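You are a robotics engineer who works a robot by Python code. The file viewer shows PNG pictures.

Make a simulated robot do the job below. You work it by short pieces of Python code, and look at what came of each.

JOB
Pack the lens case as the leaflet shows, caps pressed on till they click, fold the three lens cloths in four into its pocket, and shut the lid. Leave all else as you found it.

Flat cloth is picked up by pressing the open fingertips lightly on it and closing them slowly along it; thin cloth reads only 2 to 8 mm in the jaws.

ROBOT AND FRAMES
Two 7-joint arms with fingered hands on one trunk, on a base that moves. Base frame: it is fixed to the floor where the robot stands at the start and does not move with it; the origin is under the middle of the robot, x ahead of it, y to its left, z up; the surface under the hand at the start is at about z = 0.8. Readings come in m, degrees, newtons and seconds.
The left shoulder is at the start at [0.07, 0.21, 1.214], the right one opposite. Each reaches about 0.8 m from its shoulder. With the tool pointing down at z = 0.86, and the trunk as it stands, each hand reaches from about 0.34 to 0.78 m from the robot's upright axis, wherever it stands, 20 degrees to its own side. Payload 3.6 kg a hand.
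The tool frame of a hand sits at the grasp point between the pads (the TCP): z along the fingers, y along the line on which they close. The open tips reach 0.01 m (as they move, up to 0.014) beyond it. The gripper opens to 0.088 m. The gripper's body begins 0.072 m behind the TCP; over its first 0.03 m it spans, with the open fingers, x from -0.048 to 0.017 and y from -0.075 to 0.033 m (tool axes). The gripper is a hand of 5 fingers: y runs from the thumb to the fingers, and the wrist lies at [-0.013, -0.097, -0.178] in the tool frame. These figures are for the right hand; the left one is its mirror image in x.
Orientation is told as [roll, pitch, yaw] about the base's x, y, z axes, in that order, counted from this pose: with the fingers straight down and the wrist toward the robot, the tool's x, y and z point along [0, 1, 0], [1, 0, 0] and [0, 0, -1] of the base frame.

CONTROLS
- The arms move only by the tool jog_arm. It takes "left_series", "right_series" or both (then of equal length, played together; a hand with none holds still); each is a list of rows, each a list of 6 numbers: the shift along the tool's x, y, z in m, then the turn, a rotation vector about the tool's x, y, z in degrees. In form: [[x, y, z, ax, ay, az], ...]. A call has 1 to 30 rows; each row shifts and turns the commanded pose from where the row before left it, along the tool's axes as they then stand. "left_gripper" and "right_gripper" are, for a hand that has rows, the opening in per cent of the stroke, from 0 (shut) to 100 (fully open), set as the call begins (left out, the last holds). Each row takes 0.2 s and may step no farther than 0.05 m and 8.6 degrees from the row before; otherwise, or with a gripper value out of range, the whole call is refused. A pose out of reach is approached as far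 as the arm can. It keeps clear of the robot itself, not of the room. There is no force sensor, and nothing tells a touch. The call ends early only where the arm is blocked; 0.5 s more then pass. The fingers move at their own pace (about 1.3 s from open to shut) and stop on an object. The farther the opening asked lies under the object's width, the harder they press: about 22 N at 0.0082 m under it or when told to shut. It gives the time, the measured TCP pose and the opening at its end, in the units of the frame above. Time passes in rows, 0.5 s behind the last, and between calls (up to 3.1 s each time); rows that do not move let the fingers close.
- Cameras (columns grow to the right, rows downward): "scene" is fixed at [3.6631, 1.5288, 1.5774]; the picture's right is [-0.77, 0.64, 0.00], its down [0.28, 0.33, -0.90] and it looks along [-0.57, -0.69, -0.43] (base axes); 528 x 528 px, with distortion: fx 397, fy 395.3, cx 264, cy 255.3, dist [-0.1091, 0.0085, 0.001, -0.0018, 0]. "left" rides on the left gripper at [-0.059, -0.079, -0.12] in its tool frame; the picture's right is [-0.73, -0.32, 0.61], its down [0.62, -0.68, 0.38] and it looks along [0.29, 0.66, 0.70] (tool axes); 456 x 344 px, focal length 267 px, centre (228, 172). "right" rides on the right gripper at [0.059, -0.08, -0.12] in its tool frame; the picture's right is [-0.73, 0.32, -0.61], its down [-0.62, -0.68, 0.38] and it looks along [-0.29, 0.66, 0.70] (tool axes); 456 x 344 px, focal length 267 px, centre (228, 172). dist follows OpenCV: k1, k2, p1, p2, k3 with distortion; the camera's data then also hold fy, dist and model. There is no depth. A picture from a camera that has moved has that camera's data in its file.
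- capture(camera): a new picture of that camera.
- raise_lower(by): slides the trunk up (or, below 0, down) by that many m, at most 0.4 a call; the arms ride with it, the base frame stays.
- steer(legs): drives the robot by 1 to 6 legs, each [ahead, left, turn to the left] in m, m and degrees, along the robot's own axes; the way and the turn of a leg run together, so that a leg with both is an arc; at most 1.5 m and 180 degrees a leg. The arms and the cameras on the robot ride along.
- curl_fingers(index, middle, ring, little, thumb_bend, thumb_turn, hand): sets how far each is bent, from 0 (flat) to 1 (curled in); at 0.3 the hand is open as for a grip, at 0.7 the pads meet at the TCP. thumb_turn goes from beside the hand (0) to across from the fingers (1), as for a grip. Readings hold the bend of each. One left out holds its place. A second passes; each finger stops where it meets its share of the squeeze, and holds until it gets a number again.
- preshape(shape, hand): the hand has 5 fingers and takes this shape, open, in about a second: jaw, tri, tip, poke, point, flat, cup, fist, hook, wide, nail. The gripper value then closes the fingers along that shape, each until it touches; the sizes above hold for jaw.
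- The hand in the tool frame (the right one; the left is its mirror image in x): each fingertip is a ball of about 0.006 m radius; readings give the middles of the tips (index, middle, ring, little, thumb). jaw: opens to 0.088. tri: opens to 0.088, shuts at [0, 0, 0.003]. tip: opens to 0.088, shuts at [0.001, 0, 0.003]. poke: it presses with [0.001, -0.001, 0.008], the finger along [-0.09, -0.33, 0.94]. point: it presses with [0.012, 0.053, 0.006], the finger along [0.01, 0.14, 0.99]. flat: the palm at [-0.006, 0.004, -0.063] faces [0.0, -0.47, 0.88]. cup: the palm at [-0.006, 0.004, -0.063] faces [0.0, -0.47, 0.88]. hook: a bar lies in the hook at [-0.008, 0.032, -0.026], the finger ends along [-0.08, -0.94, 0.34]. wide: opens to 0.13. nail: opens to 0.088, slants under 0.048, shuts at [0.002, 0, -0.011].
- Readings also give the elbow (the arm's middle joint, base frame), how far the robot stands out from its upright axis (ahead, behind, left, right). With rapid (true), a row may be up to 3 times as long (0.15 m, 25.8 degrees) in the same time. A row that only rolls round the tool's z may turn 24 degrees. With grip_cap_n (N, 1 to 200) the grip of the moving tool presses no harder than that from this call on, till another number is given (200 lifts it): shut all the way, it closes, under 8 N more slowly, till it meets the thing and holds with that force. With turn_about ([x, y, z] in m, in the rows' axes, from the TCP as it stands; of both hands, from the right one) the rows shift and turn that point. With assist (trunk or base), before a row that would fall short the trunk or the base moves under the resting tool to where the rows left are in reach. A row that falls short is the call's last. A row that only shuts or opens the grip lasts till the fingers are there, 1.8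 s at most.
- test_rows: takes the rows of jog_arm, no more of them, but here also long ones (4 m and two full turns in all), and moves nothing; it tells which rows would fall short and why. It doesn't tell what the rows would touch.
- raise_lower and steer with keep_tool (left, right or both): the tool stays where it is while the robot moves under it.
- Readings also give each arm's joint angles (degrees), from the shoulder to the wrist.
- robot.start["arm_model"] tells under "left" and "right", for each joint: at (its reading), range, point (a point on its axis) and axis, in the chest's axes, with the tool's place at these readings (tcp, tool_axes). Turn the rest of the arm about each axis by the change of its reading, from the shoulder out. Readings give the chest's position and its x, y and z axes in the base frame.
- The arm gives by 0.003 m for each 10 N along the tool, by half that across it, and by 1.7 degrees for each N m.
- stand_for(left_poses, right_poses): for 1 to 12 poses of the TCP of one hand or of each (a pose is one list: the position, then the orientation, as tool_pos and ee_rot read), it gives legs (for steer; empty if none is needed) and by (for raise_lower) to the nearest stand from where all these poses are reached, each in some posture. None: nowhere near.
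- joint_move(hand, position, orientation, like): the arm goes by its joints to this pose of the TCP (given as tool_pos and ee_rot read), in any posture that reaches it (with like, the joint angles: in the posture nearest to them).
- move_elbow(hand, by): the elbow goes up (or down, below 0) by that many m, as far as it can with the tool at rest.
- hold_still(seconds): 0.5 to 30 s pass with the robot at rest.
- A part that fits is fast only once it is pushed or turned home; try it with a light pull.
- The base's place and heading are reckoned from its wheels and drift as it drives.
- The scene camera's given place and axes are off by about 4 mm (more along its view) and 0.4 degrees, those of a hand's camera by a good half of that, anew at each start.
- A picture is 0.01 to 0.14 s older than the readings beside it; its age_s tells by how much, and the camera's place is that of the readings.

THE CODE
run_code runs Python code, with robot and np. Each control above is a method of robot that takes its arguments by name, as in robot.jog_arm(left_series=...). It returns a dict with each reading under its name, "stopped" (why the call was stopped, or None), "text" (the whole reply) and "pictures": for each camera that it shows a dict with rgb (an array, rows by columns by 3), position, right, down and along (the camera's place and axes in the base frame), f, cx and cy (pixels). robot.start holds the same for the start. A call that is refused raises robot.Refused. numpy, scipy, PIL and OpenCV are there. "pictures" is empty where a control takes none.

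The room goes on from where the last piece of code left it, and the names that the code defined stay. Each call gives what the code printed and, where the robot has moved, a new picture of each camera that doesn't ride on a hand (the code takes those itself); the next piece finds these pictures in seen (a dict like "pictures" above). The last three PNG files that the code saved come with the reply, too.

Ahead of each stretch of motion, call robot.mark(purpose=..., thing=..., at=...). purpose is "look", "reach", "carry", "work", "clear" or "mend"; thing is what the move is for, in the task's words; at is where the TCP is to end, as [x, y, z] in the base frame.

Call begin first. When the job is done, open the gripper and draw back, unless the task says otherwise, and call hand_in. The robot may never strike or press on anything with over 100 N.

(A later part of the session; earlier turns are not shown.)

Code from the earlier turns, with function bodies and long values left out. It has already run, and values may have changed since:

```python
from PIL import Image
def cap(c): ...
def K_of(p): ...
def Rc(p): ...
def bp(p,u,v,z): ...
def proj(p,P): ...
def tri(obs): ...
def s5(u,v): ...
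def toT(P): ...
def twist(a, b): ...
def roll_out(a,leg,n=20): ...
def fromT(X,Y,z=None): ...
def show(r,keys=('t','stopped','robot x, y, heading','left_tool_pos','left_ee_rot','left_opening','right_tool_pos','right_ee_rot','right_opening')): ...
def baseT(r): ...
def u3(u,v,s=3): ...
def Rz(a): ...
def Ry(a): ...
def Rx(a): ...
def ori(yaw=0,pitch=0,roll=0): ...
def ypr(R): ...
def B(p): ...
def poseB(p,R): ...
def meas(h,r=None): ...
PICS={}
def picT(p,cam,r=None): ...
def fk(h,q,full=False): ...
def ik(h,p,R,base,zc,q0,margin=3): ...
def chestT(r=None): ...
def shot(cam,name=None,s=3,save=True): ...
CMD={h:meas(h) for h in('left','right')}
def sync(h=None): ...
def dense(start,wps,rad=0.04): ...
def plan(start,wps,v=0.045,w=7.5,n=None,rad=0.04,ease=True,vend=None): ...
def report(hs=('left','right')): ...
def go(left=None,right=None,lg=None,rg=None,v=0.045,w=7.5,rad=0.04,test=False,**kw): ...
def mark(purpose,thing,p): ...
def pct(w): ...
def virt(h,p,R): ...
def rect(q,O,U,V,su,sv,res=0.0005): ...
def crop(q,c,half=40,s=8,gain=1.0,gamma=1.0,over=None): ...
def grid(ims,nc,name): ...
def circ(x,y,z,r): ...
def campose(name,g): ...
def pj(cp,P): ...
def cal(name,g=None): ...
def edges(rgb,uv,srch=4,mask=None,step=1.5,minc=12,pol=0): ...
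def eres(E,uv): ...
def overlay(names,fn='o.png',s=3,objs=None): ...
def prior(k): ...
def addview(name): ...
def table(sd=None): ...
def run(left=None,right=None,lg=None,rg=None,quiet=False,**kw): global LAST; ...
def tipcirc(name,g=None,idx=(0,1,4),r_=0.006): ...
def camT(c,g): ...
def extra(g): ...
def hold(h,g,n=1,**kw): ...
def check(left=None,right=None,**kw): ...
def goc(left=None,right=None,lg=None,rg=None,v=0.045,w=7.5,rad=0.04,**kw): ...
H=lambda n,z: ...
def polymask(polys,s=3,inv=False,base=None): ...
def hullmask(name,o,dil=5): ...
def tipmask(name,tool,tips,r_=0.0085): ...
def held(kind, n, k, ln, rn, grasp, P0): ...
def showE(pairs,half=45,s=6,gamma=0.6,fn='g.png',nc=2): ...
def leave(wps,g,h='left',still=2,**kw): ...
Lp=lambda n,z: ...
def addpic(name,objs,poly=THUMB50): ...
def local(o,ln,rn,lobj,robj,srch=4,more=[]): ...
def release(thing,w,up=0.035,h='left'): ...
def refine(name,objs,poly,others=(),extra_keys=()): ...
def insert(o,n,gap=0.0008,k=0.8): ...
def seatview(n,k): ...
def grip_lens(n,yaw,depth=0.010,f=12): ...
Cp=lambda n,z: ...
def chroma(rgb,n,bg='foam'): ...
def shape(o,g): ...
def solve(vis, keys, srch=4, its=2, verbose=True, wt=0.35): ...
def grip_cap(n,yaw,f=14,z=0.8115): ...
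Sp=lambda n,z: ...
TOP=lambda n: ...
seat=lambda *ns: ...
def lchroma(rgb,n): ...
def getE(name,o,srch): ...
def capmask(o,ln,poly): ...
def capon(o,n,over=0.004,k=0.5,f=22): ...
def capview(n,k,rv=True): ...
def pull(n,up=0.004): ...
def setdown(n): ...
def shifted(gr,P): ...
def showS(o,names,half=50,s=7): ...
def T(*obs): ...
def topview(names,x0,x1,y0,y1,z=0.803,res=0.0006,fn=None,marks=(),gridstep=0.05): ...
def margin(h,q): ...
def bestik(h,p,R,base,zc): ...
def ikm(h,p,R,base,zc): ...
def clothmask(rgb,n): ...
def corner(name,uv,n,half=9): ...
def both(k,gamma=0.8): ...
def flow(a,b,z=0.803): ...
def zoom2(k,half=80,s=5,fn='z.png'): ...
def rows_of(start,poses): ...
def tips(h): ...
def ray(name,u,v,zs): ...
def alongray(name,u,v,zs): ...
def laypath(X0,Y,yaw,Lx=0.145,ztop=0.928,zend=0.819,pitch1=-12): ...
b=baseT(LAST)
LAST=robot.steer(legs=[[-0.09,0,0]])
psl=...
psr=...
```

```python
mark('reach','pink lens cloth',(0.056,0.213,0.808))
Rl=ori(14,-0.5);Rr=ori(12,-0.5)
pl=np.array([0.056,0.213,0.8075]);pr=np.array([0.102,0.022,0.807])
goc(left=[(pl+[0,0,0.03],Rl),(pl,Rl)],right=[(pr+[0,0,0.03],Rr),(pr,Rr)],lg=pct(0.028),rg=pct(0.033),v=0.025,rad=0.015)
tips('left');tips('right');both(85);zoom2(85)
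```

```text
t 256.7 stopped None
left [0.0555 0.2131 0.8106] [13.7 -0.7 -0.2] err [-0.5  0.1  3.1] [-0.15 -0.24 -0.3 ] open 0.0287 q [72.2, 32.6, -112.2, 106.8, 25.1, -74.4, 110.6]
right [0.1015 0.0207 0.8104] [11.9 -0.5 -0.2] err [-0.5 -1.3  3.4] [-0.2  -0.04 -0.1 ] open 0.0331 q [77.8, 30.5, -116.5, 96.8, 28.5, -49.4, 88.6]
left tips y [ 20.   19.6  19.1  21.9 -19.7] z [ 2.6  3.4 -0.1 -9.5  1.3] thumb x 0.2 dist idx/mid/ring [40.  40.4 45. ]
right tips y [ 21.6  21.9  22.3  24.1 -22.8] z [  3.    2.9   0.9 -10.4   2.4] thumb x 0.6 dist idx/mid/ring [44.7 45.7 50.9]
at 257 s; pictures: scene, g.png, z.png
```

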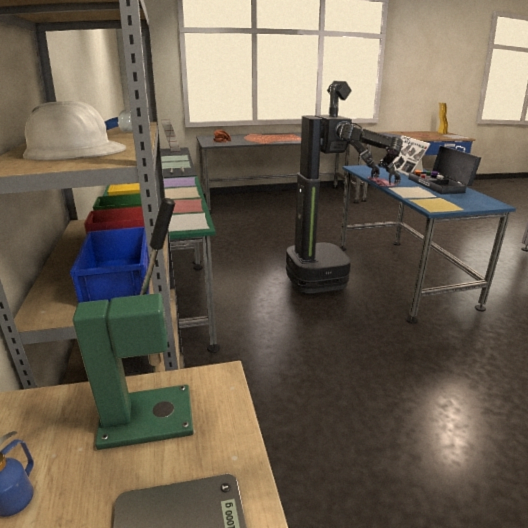

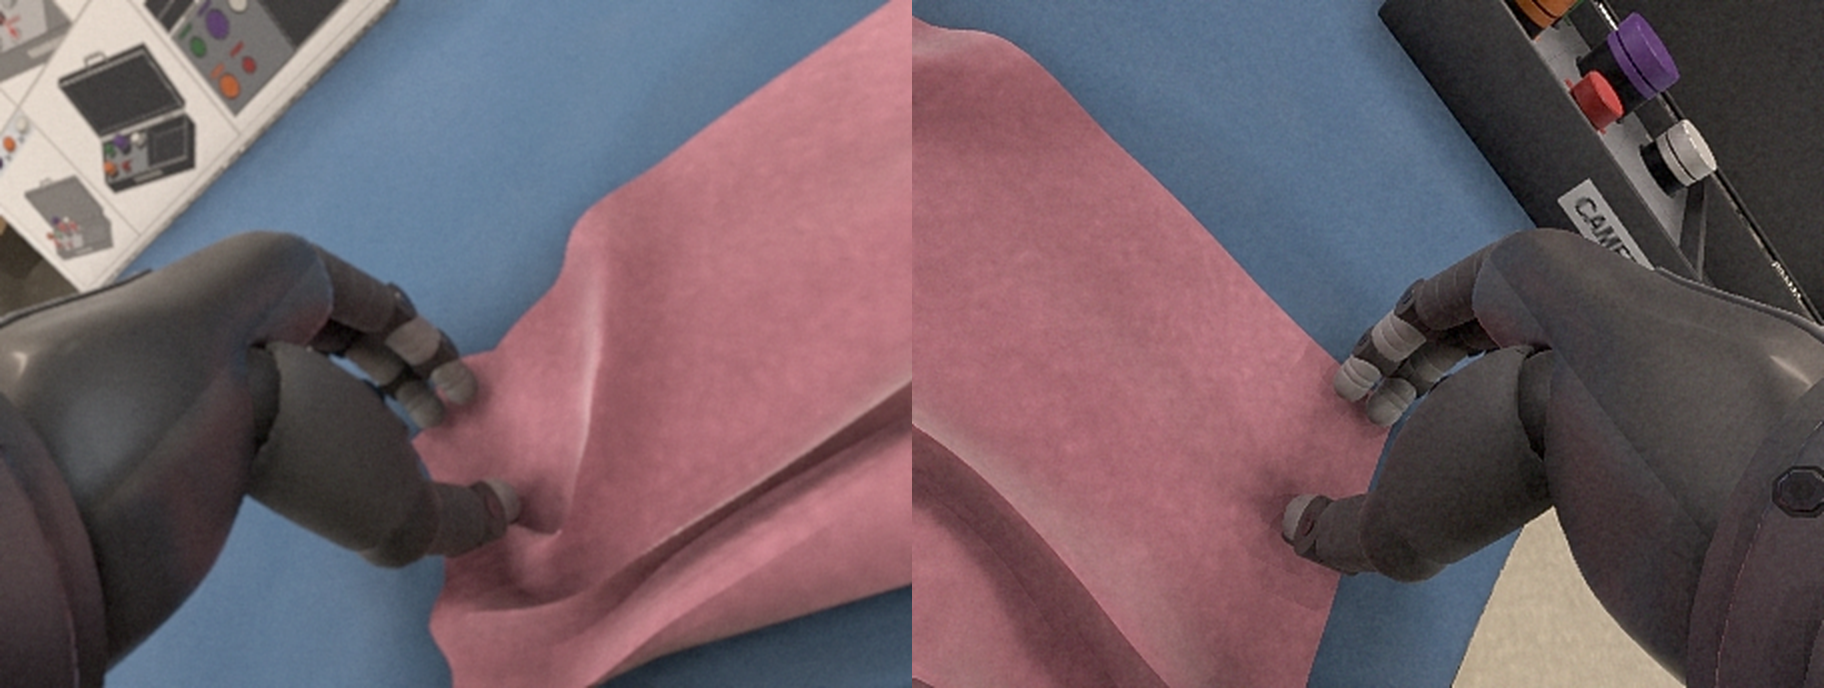

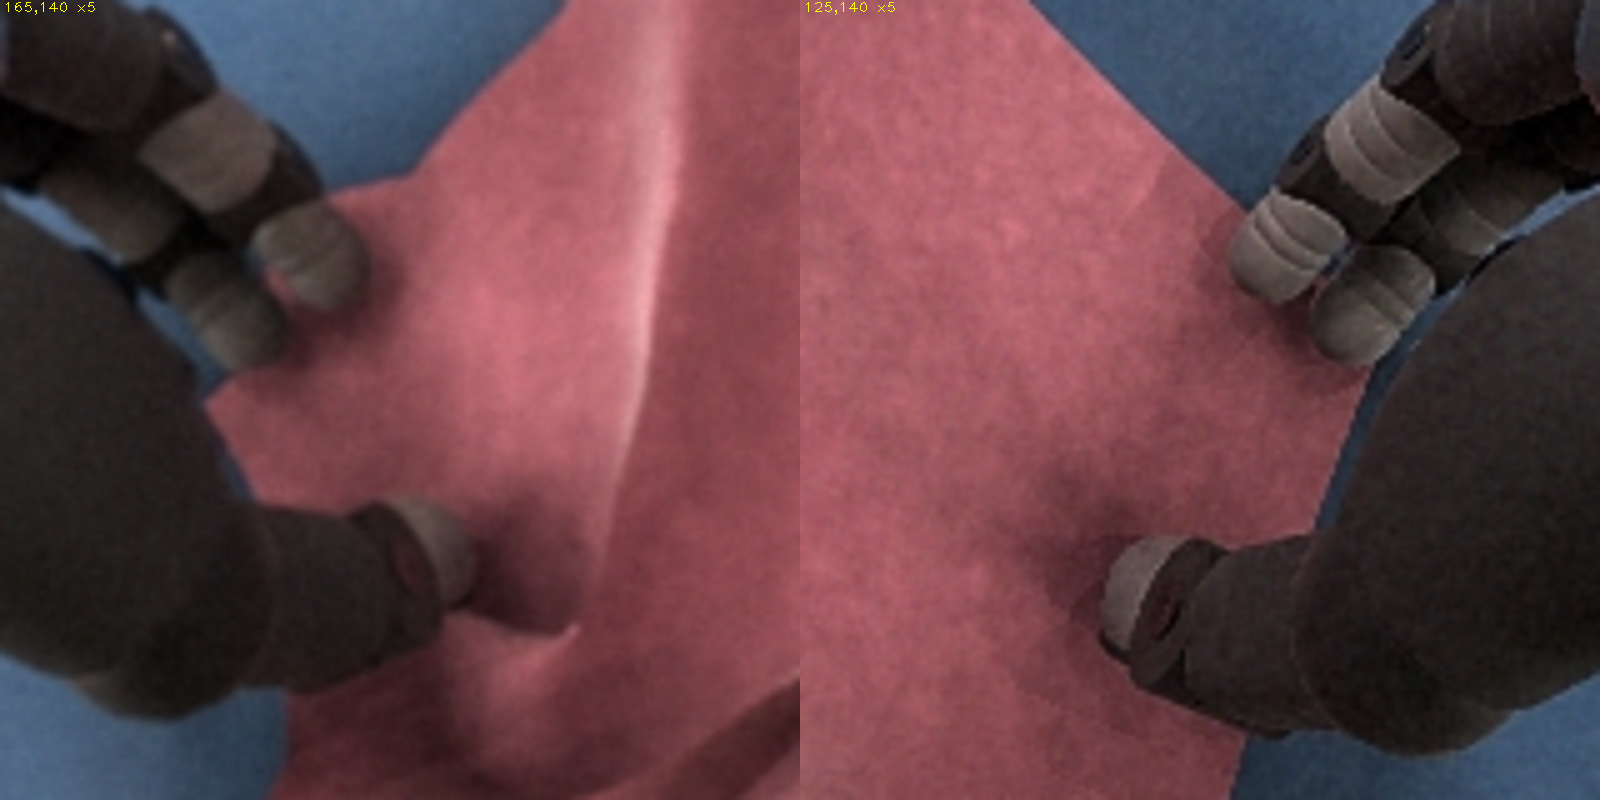

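```python
mark('work','pink lens cloth',(0.056,0.213,0.808))
run(left=[CMD['left']]*8,right=[CMD['right']]*8,lg=0,rg=0,grip_cap_n=200)
tips('left');tips('right');both(86);zoom2(86)
```

```text
t 259.1 stopped None
left [0.0551 0.2131 0.8093] [13.7 -0.5 -0.2] err [-0.9  0.1  1.8] [-0.19 -0.05 -0.3 ] open 0.0 q [72.2, 32.6, -112.3, 106.7, 25.2, -74.3, 110.5]
right [0.1021 0.0207 0.8103] [11.9 -0.7 -0.1] err [ 0.1 -1.3  3.3] [-0.06 -0.22 -0.1 ] open 0.0 q [77.7, 30.7, -116.4, 96.9, 28.1, -49.4, 88.8]
left tips y [-1.8 -1.5 -2.2  1.1 -1. ] z [ 1.8  2.8  1.  -9.6 -1.4] thumb x 2.4 dist idx/mid/ring [ 8.3  8.1 21.2]
right tips y [ 7.2 -1.3  0.2  0.2 -5. ] z [  3.3   3.2  -0.2 -11.3   2.8] thumb x 0.1 dist idx/mid/ring [12.9 10.1 23.7]
at 259 s; pictures: scene, g.png, z.png
```

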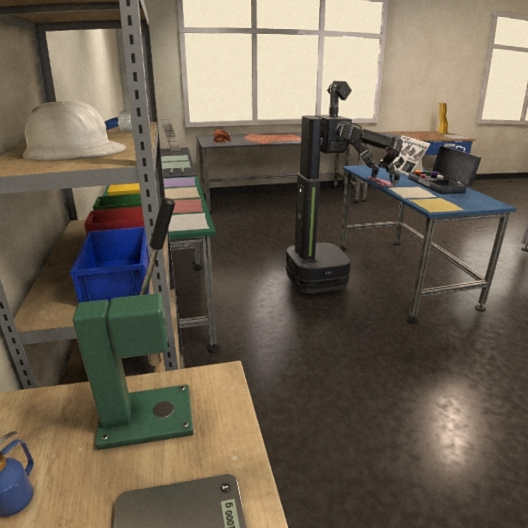

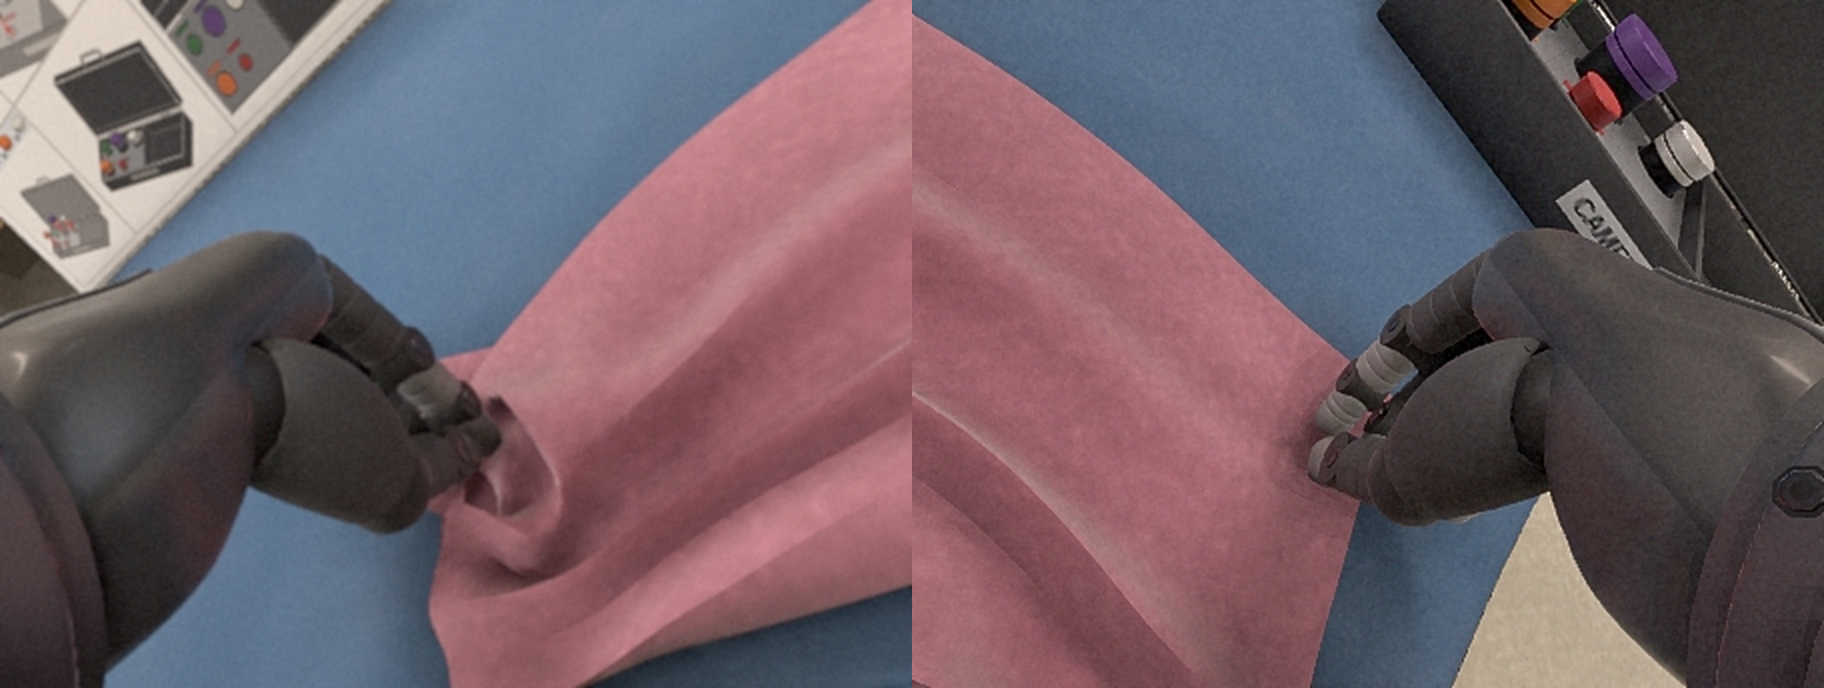

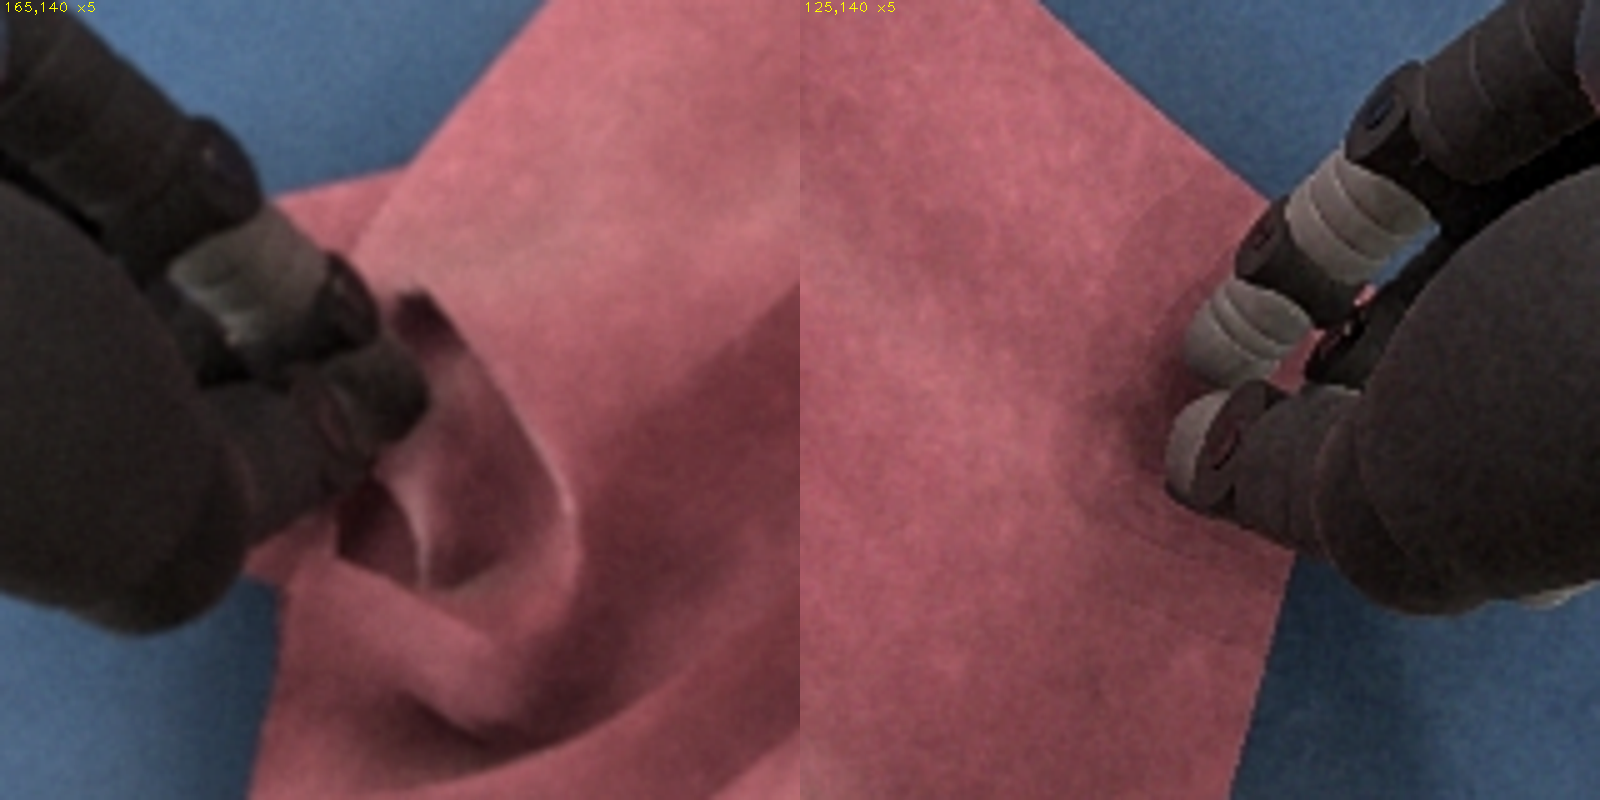

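```python
mark('mend','pink lens cloth',(0.09,0.02,0.84))
psl=plan(CMD['left'],[(pl+[0,0,0.035],Rl)],v=0.015)
psr=plan(CMD['right'],[(pr+[0,0,0.015],Rr),(pr+[-0.015,-0.002,0.03],Rr)],v=0.015,n=len(psl))
run(left=psl,right=psr)
tips('left');tips('right');both(87)
topview(['l87','r87'],-0.04,0.2,-0.06,0.28,z=0.804,res=0.0003,fn='b.png',gridstep=0.02);
```

```text
t 261.5 stopped None
left [0.0554 0.2128 0.843 ] [14.1 -0.5 -0.2] err [-0.6 -0.2  0.5] [-0.19 -0.05  0.1 ] open 0.0 q [78.7, 33.2, -114.1, 111.5, 30.1, -76.4, 111.8]
right [0.0863 0.0194 0.8376] [11.9 -0.6 -0.1] err [-0.7 -0.6  0.6] [-0.08 -0.12 -0.1 ] open 0.0 q [81.5, 33.4, -116.7, 104.7, 29.6, -53.4, 89.6]
left tips y [-1.2  2.   2.1  4.2  0.2] z [  1.4   1.8   0.5 -10.1  -1. ] thumb x 0.3 dist idx/mid/ring [ 6.7  6.9 23. ]
right tips y [2.9 0.2 2.2 4.6 4.2] z [  4.4   1.1  -0.2 -10.8  -0.5] thumb x -0.8 dist idx/mid/ring [ 9.   9.4 22.5]
at 262 s; pictures: scene, g.png, b.png
```

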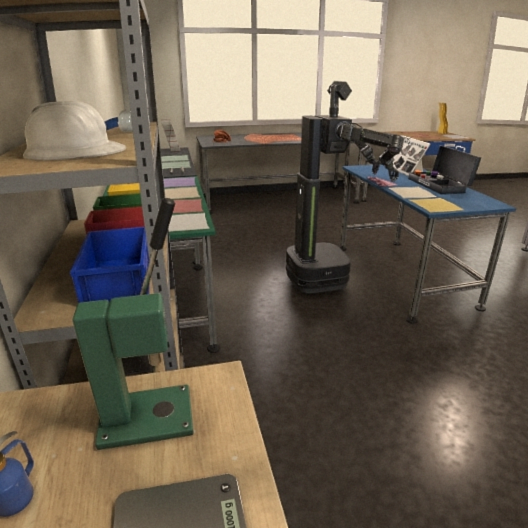

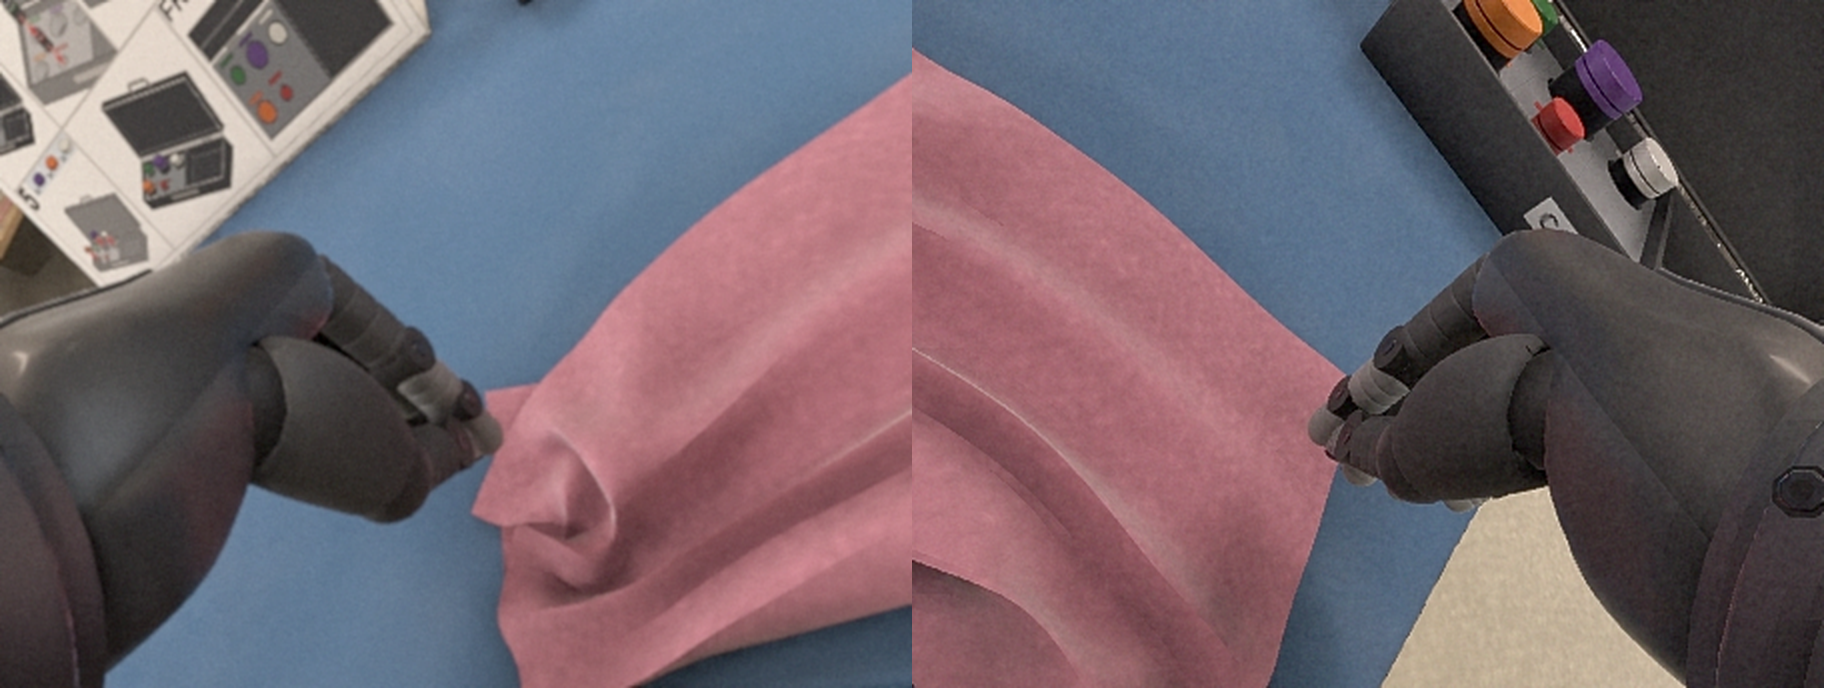

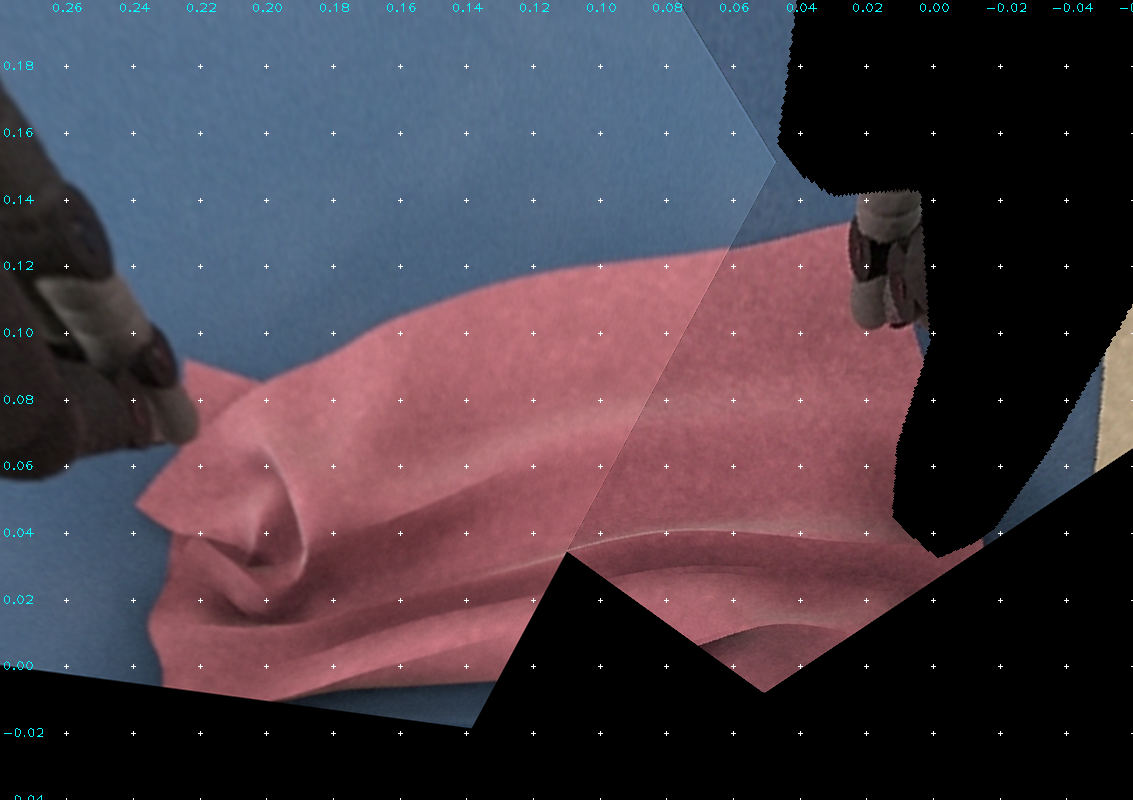

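```python
u=np.array([np.cos(np.radians(12)),np.sin(np.radians(12)),0]);v=np.array([-u[1],u[0],0])
cr=np.array([0.135,0.012,0.0])
pr=cr+0.020*v-(0.008+0.037)*u+[0,0,0.8078];print(pr)
mark('reach','pink lens cloth',pr)
ps=[CMD['right']]*2+plan(CMD['right'],[(pr+[0,0,0.012],Rr),(pr,Rr)],v=0.012,rad=0.005)
run(right=ps,rg=pct(0.062));tips('right');shot('right','r88a',save=False)
mark('work','pink lens cloth',pr)
names=['r88a']
for i,w in enumerate((0.052,0.042)):
    hold('right',pct(w),n=1,quiet=True);tips('right');print(round(meas('right')[0][2],4),LAST['time'] if 'time' in LAST else '');shot('right',f'r88{"bc"[i]}',save=False);names.append(f'r88{"bc"[i]}')
grid([crop(PICS[n],(195,220),100,3,gamma=1.1,gain=1.15) for n in names],3,'c.png')
```

```text
[0.0868 0.0222 0.8078]
t 264.4 stopped None
right [0.0863 0.0221 0.8099] [11.9 -0.6 -0.1] err [-0.5 -0.1  2.1] [-0.08 -0.12 -0.1 ] open 0.0611 q [77.3, 31.8, -116.5, 100.7, 26.2, -51.9, 90.6]
right tips y [ 36.5  37.3  37.7  37.3 -38.4] z [  3.4   2.7  -0.1 -11.2   1.7] thumb x -0.1 dist idx/mid/ring [75.1 76.2 79.5]
right tips y [ 25.   27.8  29.   28.5 -12.6] z [ 3.2  2.3  0.  -9.3  0. ] thumb x 0.2 dist idx/mid/ring [38.  41.4 47.5]
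0.8099 
right tips y [ 27.2  26.9  27.3  28.5 -29.5] z [  2.1   2.6  -0.3 -11.1   2.5] thumb x 0.3 dist idx/mid/ring [56.9 57.1 61.1]
0.8102
at 267 s; pictures: scene, c.png
```

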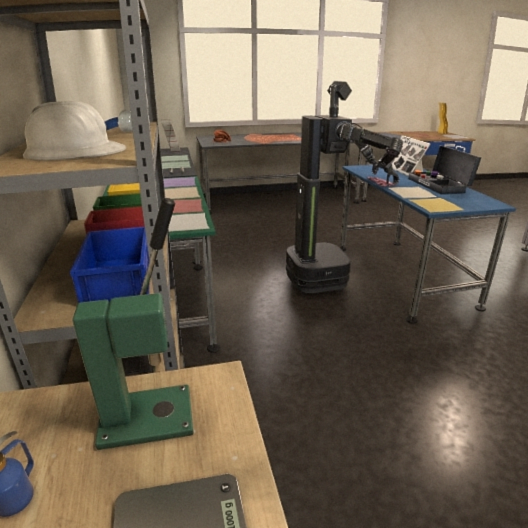

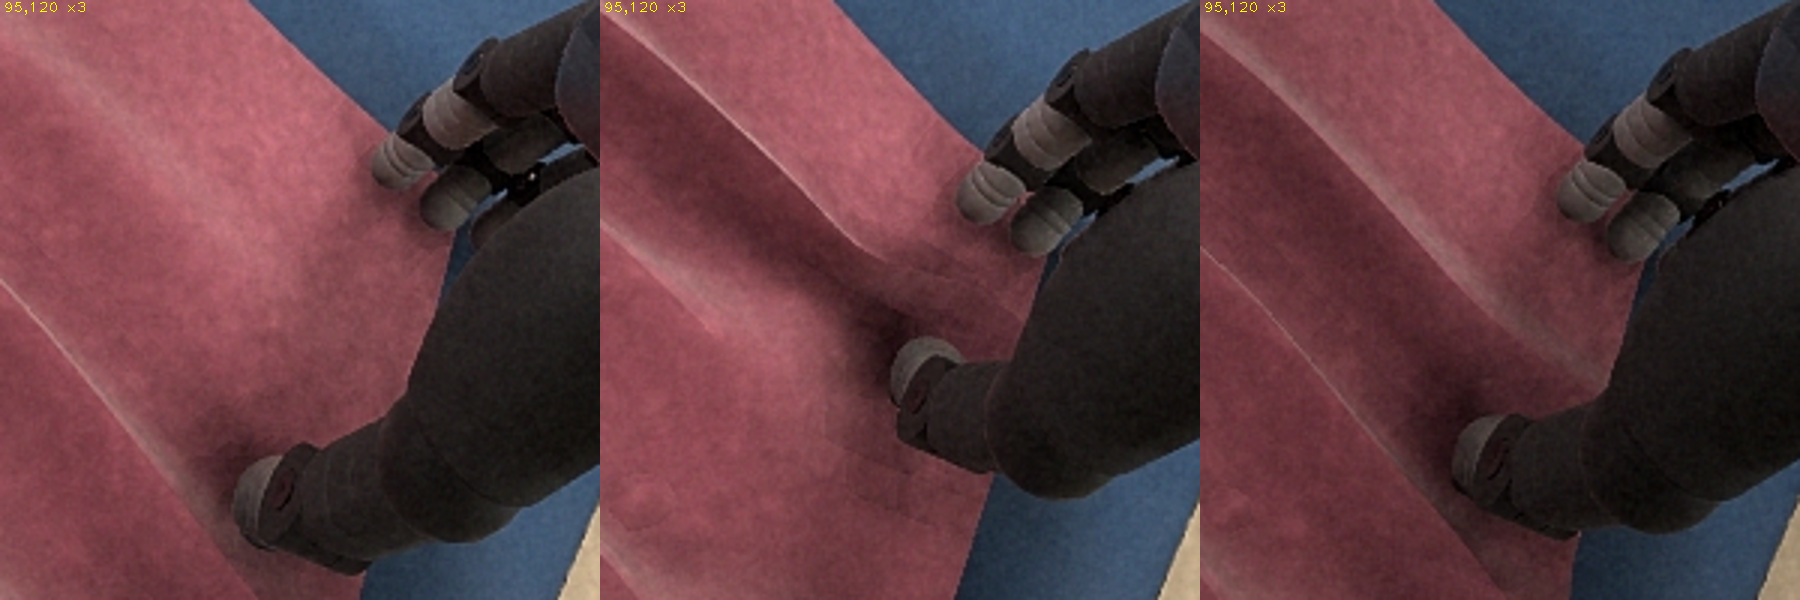

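```python
hold('right',0,n=7,quiet=True,grip_cap_n=14);tips('right');report(['right']);shot('right','r88d',save=False)
grid([crop(PICS[n],(195,220),100,4,gamma=1.1,gain=1.15) for n in ('r88c','r88d')],2,'c.png')
```

```text
right tips y [ 9.1  9.4  6.3  7.8 -2.5] z [  3.    3.2   1.5 -10.2  -1. ] thumb x 1.7 dist idx/mid/ring [12.8 16.9 26.7]
t 268.9 stopped None
right [0.0862 0.0218 0.8101] [11.9 -0.6 -0.1] err [-0.7 -0.4  2.3] [-0.08 -0.12 -0.1 ] open 0.0085 q [77.3, 31.9, -116.5, 100.7, 26.2, -51.9, 90.6]
at 269 s; pictures: scene, c.png
```

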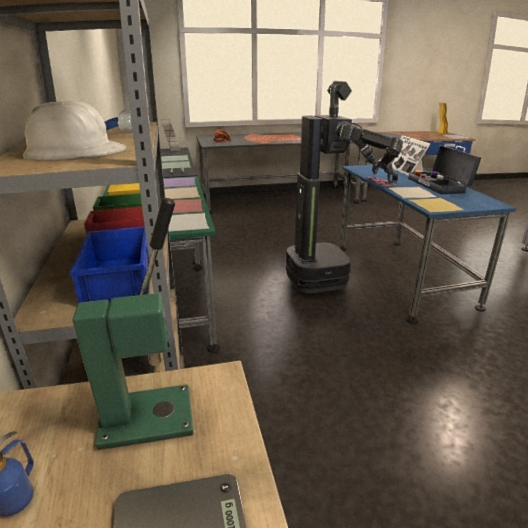

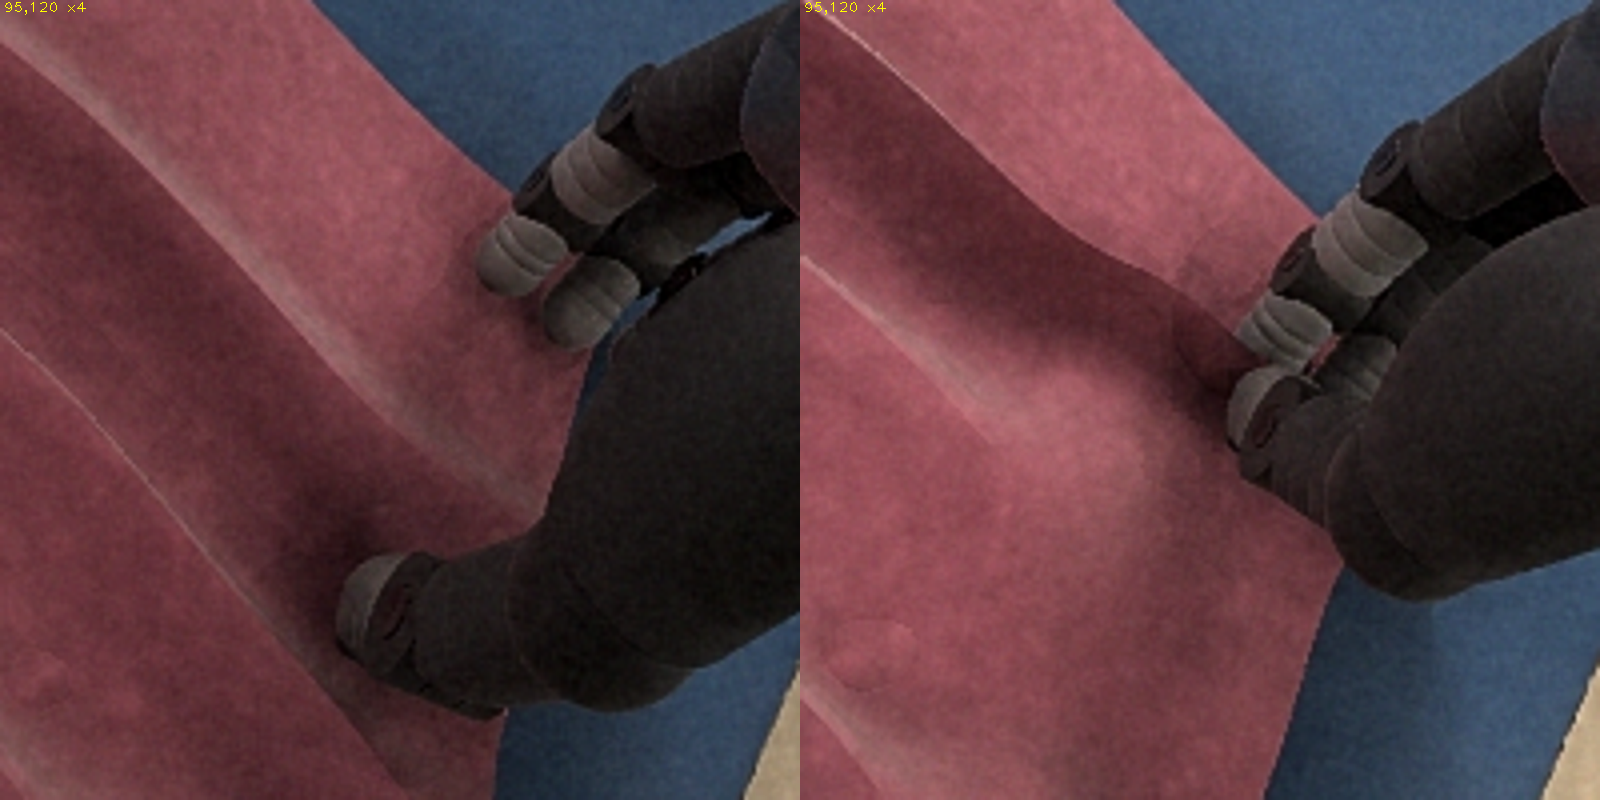

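```python
p=CMD['right'][0]
run(right=[(p+[0,0,dz],Rr) for dz in (0.0012,0.0024,0.0034,0.0034)],quiet=True);tips('right');report(['right']);shot('right','r88e',save=False)
run(right=[(p+[0,0,dz],Rr) for dz in (0.007,0.013,0.02,0.025)],quiet=True);tips('right');report(['right']);shot('right','r88f',save=False)
grid([crop(PICS[n],(195,220),100,4,gamma=1.1,gain=1.15) for n in ('r88e','r88f')],2,'c.png')
```

```text
right tips y [ 9.3  9.4  4.8  6.  -2.1] z [  2.5   3.2  -0.1 -10.   -1.6] thumb x 0.9 dist idx/mid/ring [12.6 16.3 24.8]
t 270.2 stopped None
right [0.0868 0.0222 0.8115] [11.9 -0.5 -0.1] err [0.  0.  0.3] [-0.1  -0.02 -0.1 ] open 0.0083 q [77.5, 31.9, -116.4, 100.9, 26.5, -52.1, 90.4]
right tips y [ 9.3  9.4  4.8  6.  -2.1] z [  2.5   3.2  -0.1 -10.   -1.6] thumb x 0.9 dist idx/mid/ring [12.6 16.3 24.8]
t 271.6 stopped None
right [0.0862 0.0224 0.8333] [11.9 -0.6 -0.1] err [-0.6  0.2  0.5] [-0.08 -0.12 -0.1 ] open 0.0083 q [80.9, 32.7, -116.8, 103.9, 29.1, -53.3, 90.1]
at 272 s; pictures: scene, c.png
```

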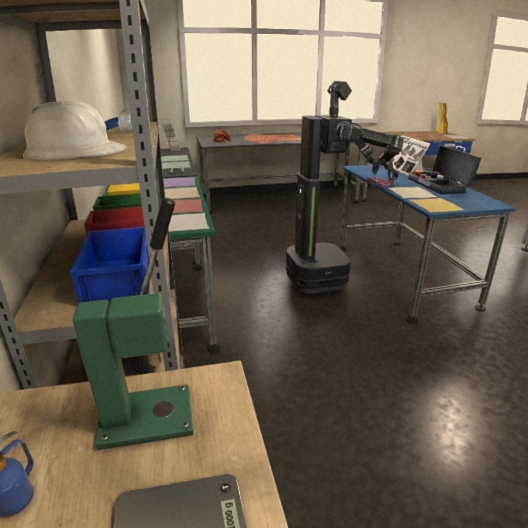

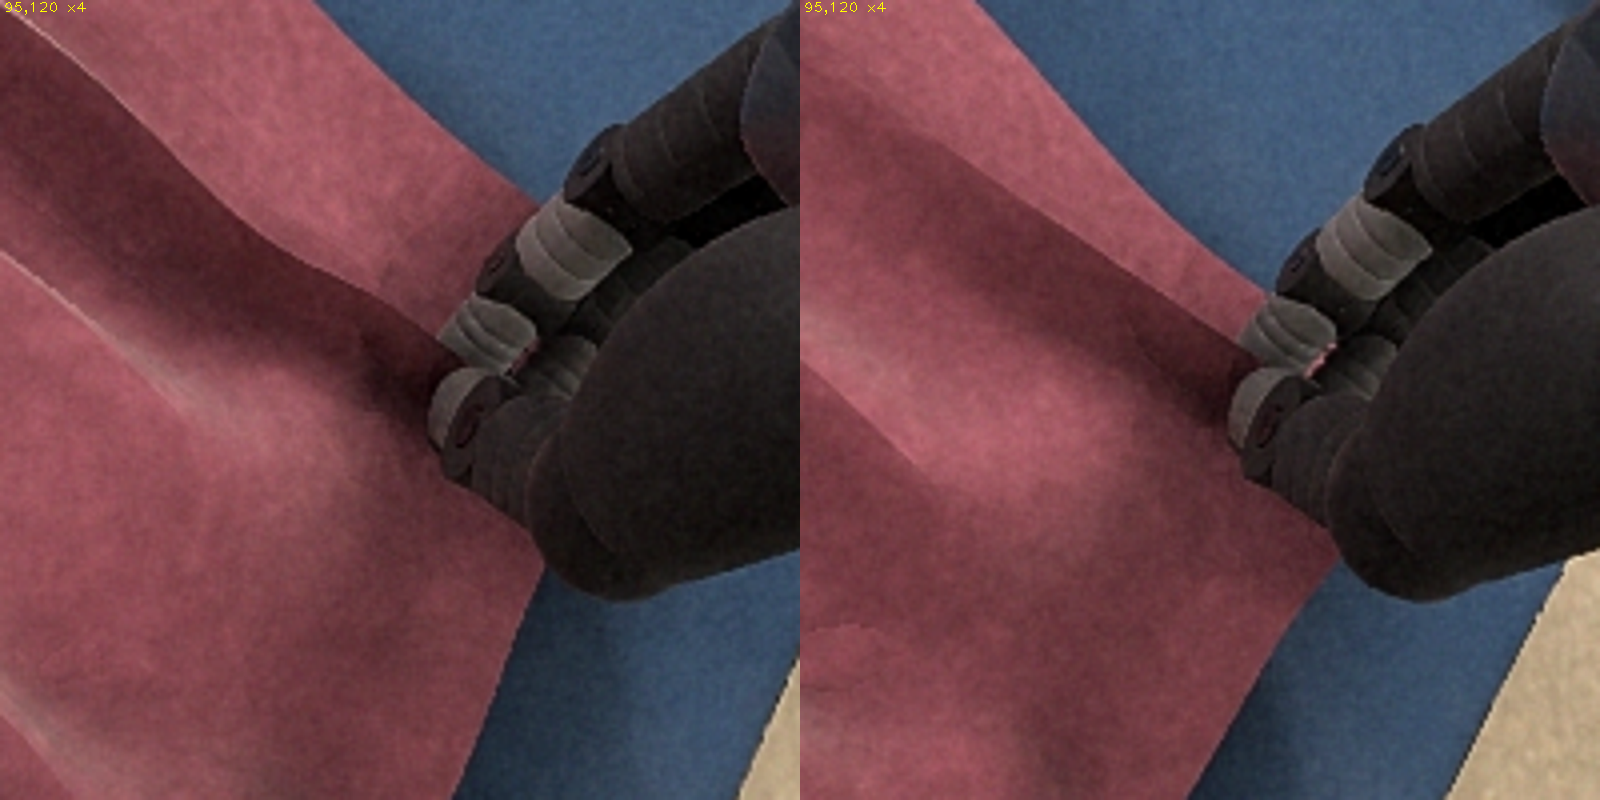

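```python
mark('mend','pink lens cloth',(0.21,0.235,0.8075))
Rl0=ori(4,-0.5)
goc(left=[(np.array([0.060,0.214,0.82]),Rl),(np.array([0.060,0.214,0.8072]),Rl)],v=0.015,rad=0.005)
goc(left=[(np.array([0.215,0.235,0.8072]),Rl0)],right=[(np.array([0.19,0.018,0.828]),ori(4,-0.5))],v=0.016)
tips('left');tips('right');both(89)
topview(['l89','r89'],-0.04,0.3,-0.06,0.3,z=0.804,res=0.0004,fn='b.png');
```

```text
t 272.9 stopped None
left [0.0604 0.2129 0.81  ] [14.1 -0.6 -0.2] err [ 0.4 -1.1  2.8] [-0.17 -0.15  0.1 ] open 0.0 q [74.5, 31.6, -114.6, 106.0, 26.5, -73.3, 112.3]
t 276.2 stopped None
left [0.2145 0.2345 0.8095] [ 3.9 -0.3 -0.2] err [-0.5 -0.5  2.3] [-0.21  0.19 -0.1 ] open 0.0 q [78.0, 22.2, -115.1, 67.7, 45.5, -42.4, 81.5]
right [0.1897 0.0179 0.8295] [ 4.1 -0.7  0.1] err [-0.3 -0.1  1.5] [ 0.11 -0.19  0.1 ] open 0.0077 q [80.2, 22.5, -114.3, 76.9, 42.9, -45.0, 80.8]
left tips y [-2.  -4.  -2.4  0.6 -0.3] z [  2.3   2.9   1.1 -10.4  -0.8] thumb x 0.6 dist idx/mid/ring [ 6.7  9.9 21.7]
right tips y [ 9.3  6.6  4.8  6.  -1.3] z [  2.5   1.5  -0.1 -10.   -0.7] thumb x 1.9 dist idx/mid/ring [11.4 13.6 25.5]
at 276 s; pictures: scene, g.png, b.png
```

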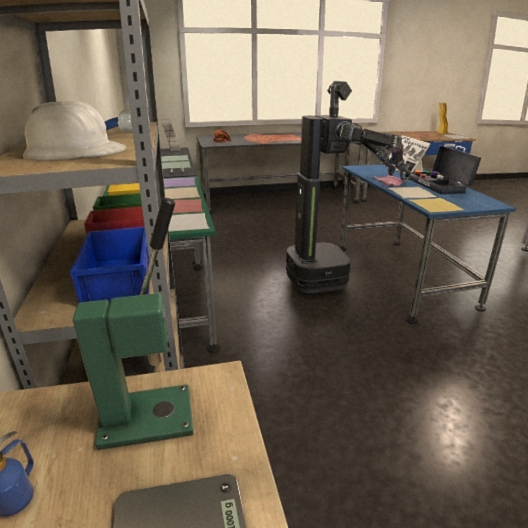

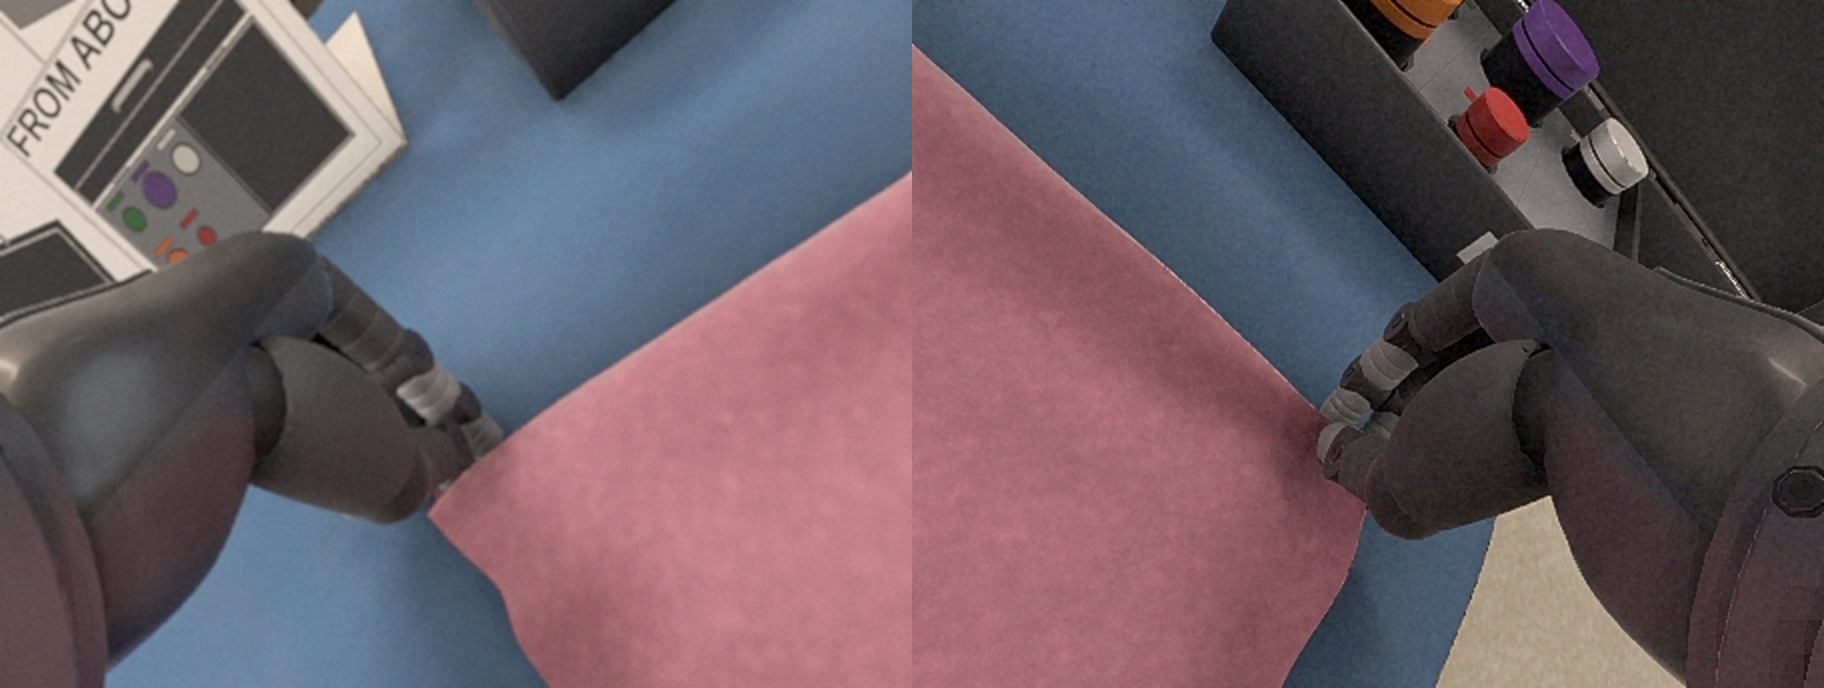

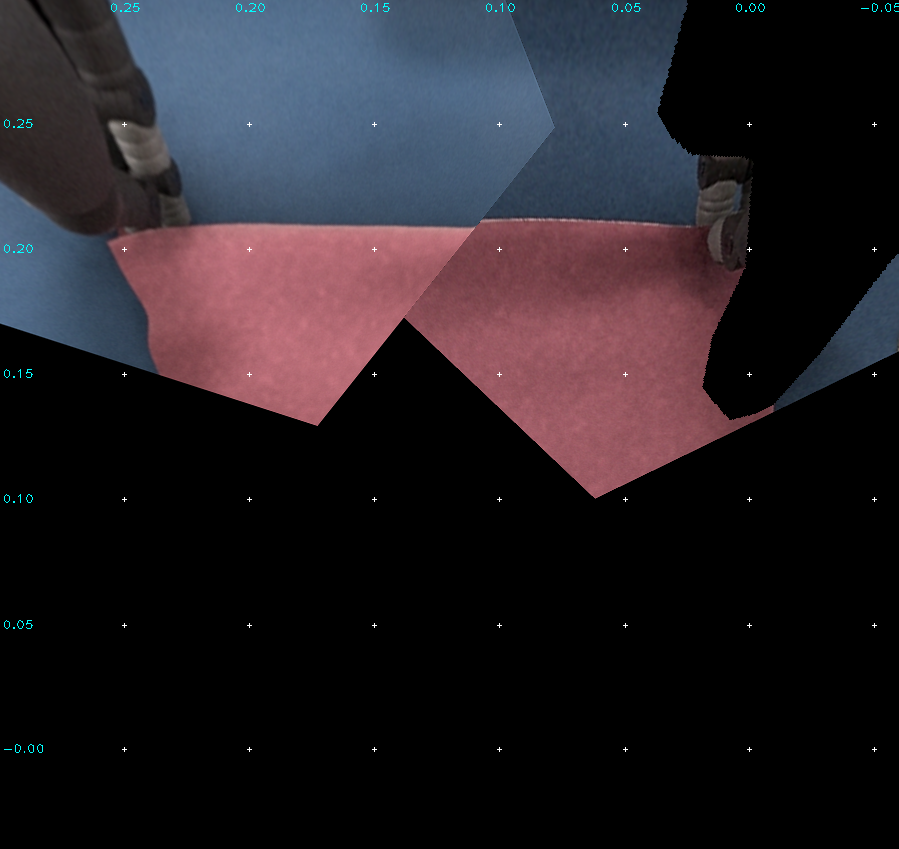

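```python
mark('reach','pink lens cloth',(0.19,0.225,0.845))
ps=plan(CMD['left'],[(np.array([0.217,0.235,0.845]),Rl0),(np.array([0.195,0.232,0.855]),ori(0,-0.5))],v=0.018,rad=0.01)
run(left=ps[:2],quiet=True);run(left=ps[2:]+[ps[-1]],lg=pct(0.055))
tips('left');tips('right');both(90)
topview(['l90','r90'],0.05,0.3,-0.06,0.3,z=0.804,res=0.0004,fn='b.png');
s=robot.capture(camera='scene')['pictures']['scene']['rgb']
Image.fromarray(s[155:205,365:430]).resize((1040,800),Image.BICUBIC).save('c.png')
```

```text
t 278.3 stopped None
left [0.195  0.2322 0.8558] [ 0.1 -0.5 -0.2] err [-0.   0.2  0.8] [-0.2 -0.   0.1] open 0.0562 q [83.3, 28.6, -113.6, 81.3, 45.2, -47.1, 80.0]
left tips y [ 32.9  32.8  34.7  32.7 -35.2] z [  4.4   3.6   0.4 -10.    3.5] thumb x -0.2 dist idx/mid/ring [68.3 68.6 73.8]
right tips y [ 9.3  6.6  4.8  6.  -1.3] z [  2.5   1.5  -0.1 -10.   -0.7] thumb x 1.9 dist idx/mid/ring [11.4 13.6 25.5]
at 278 s; pictures: scene, g.png, b.png, c.png
```

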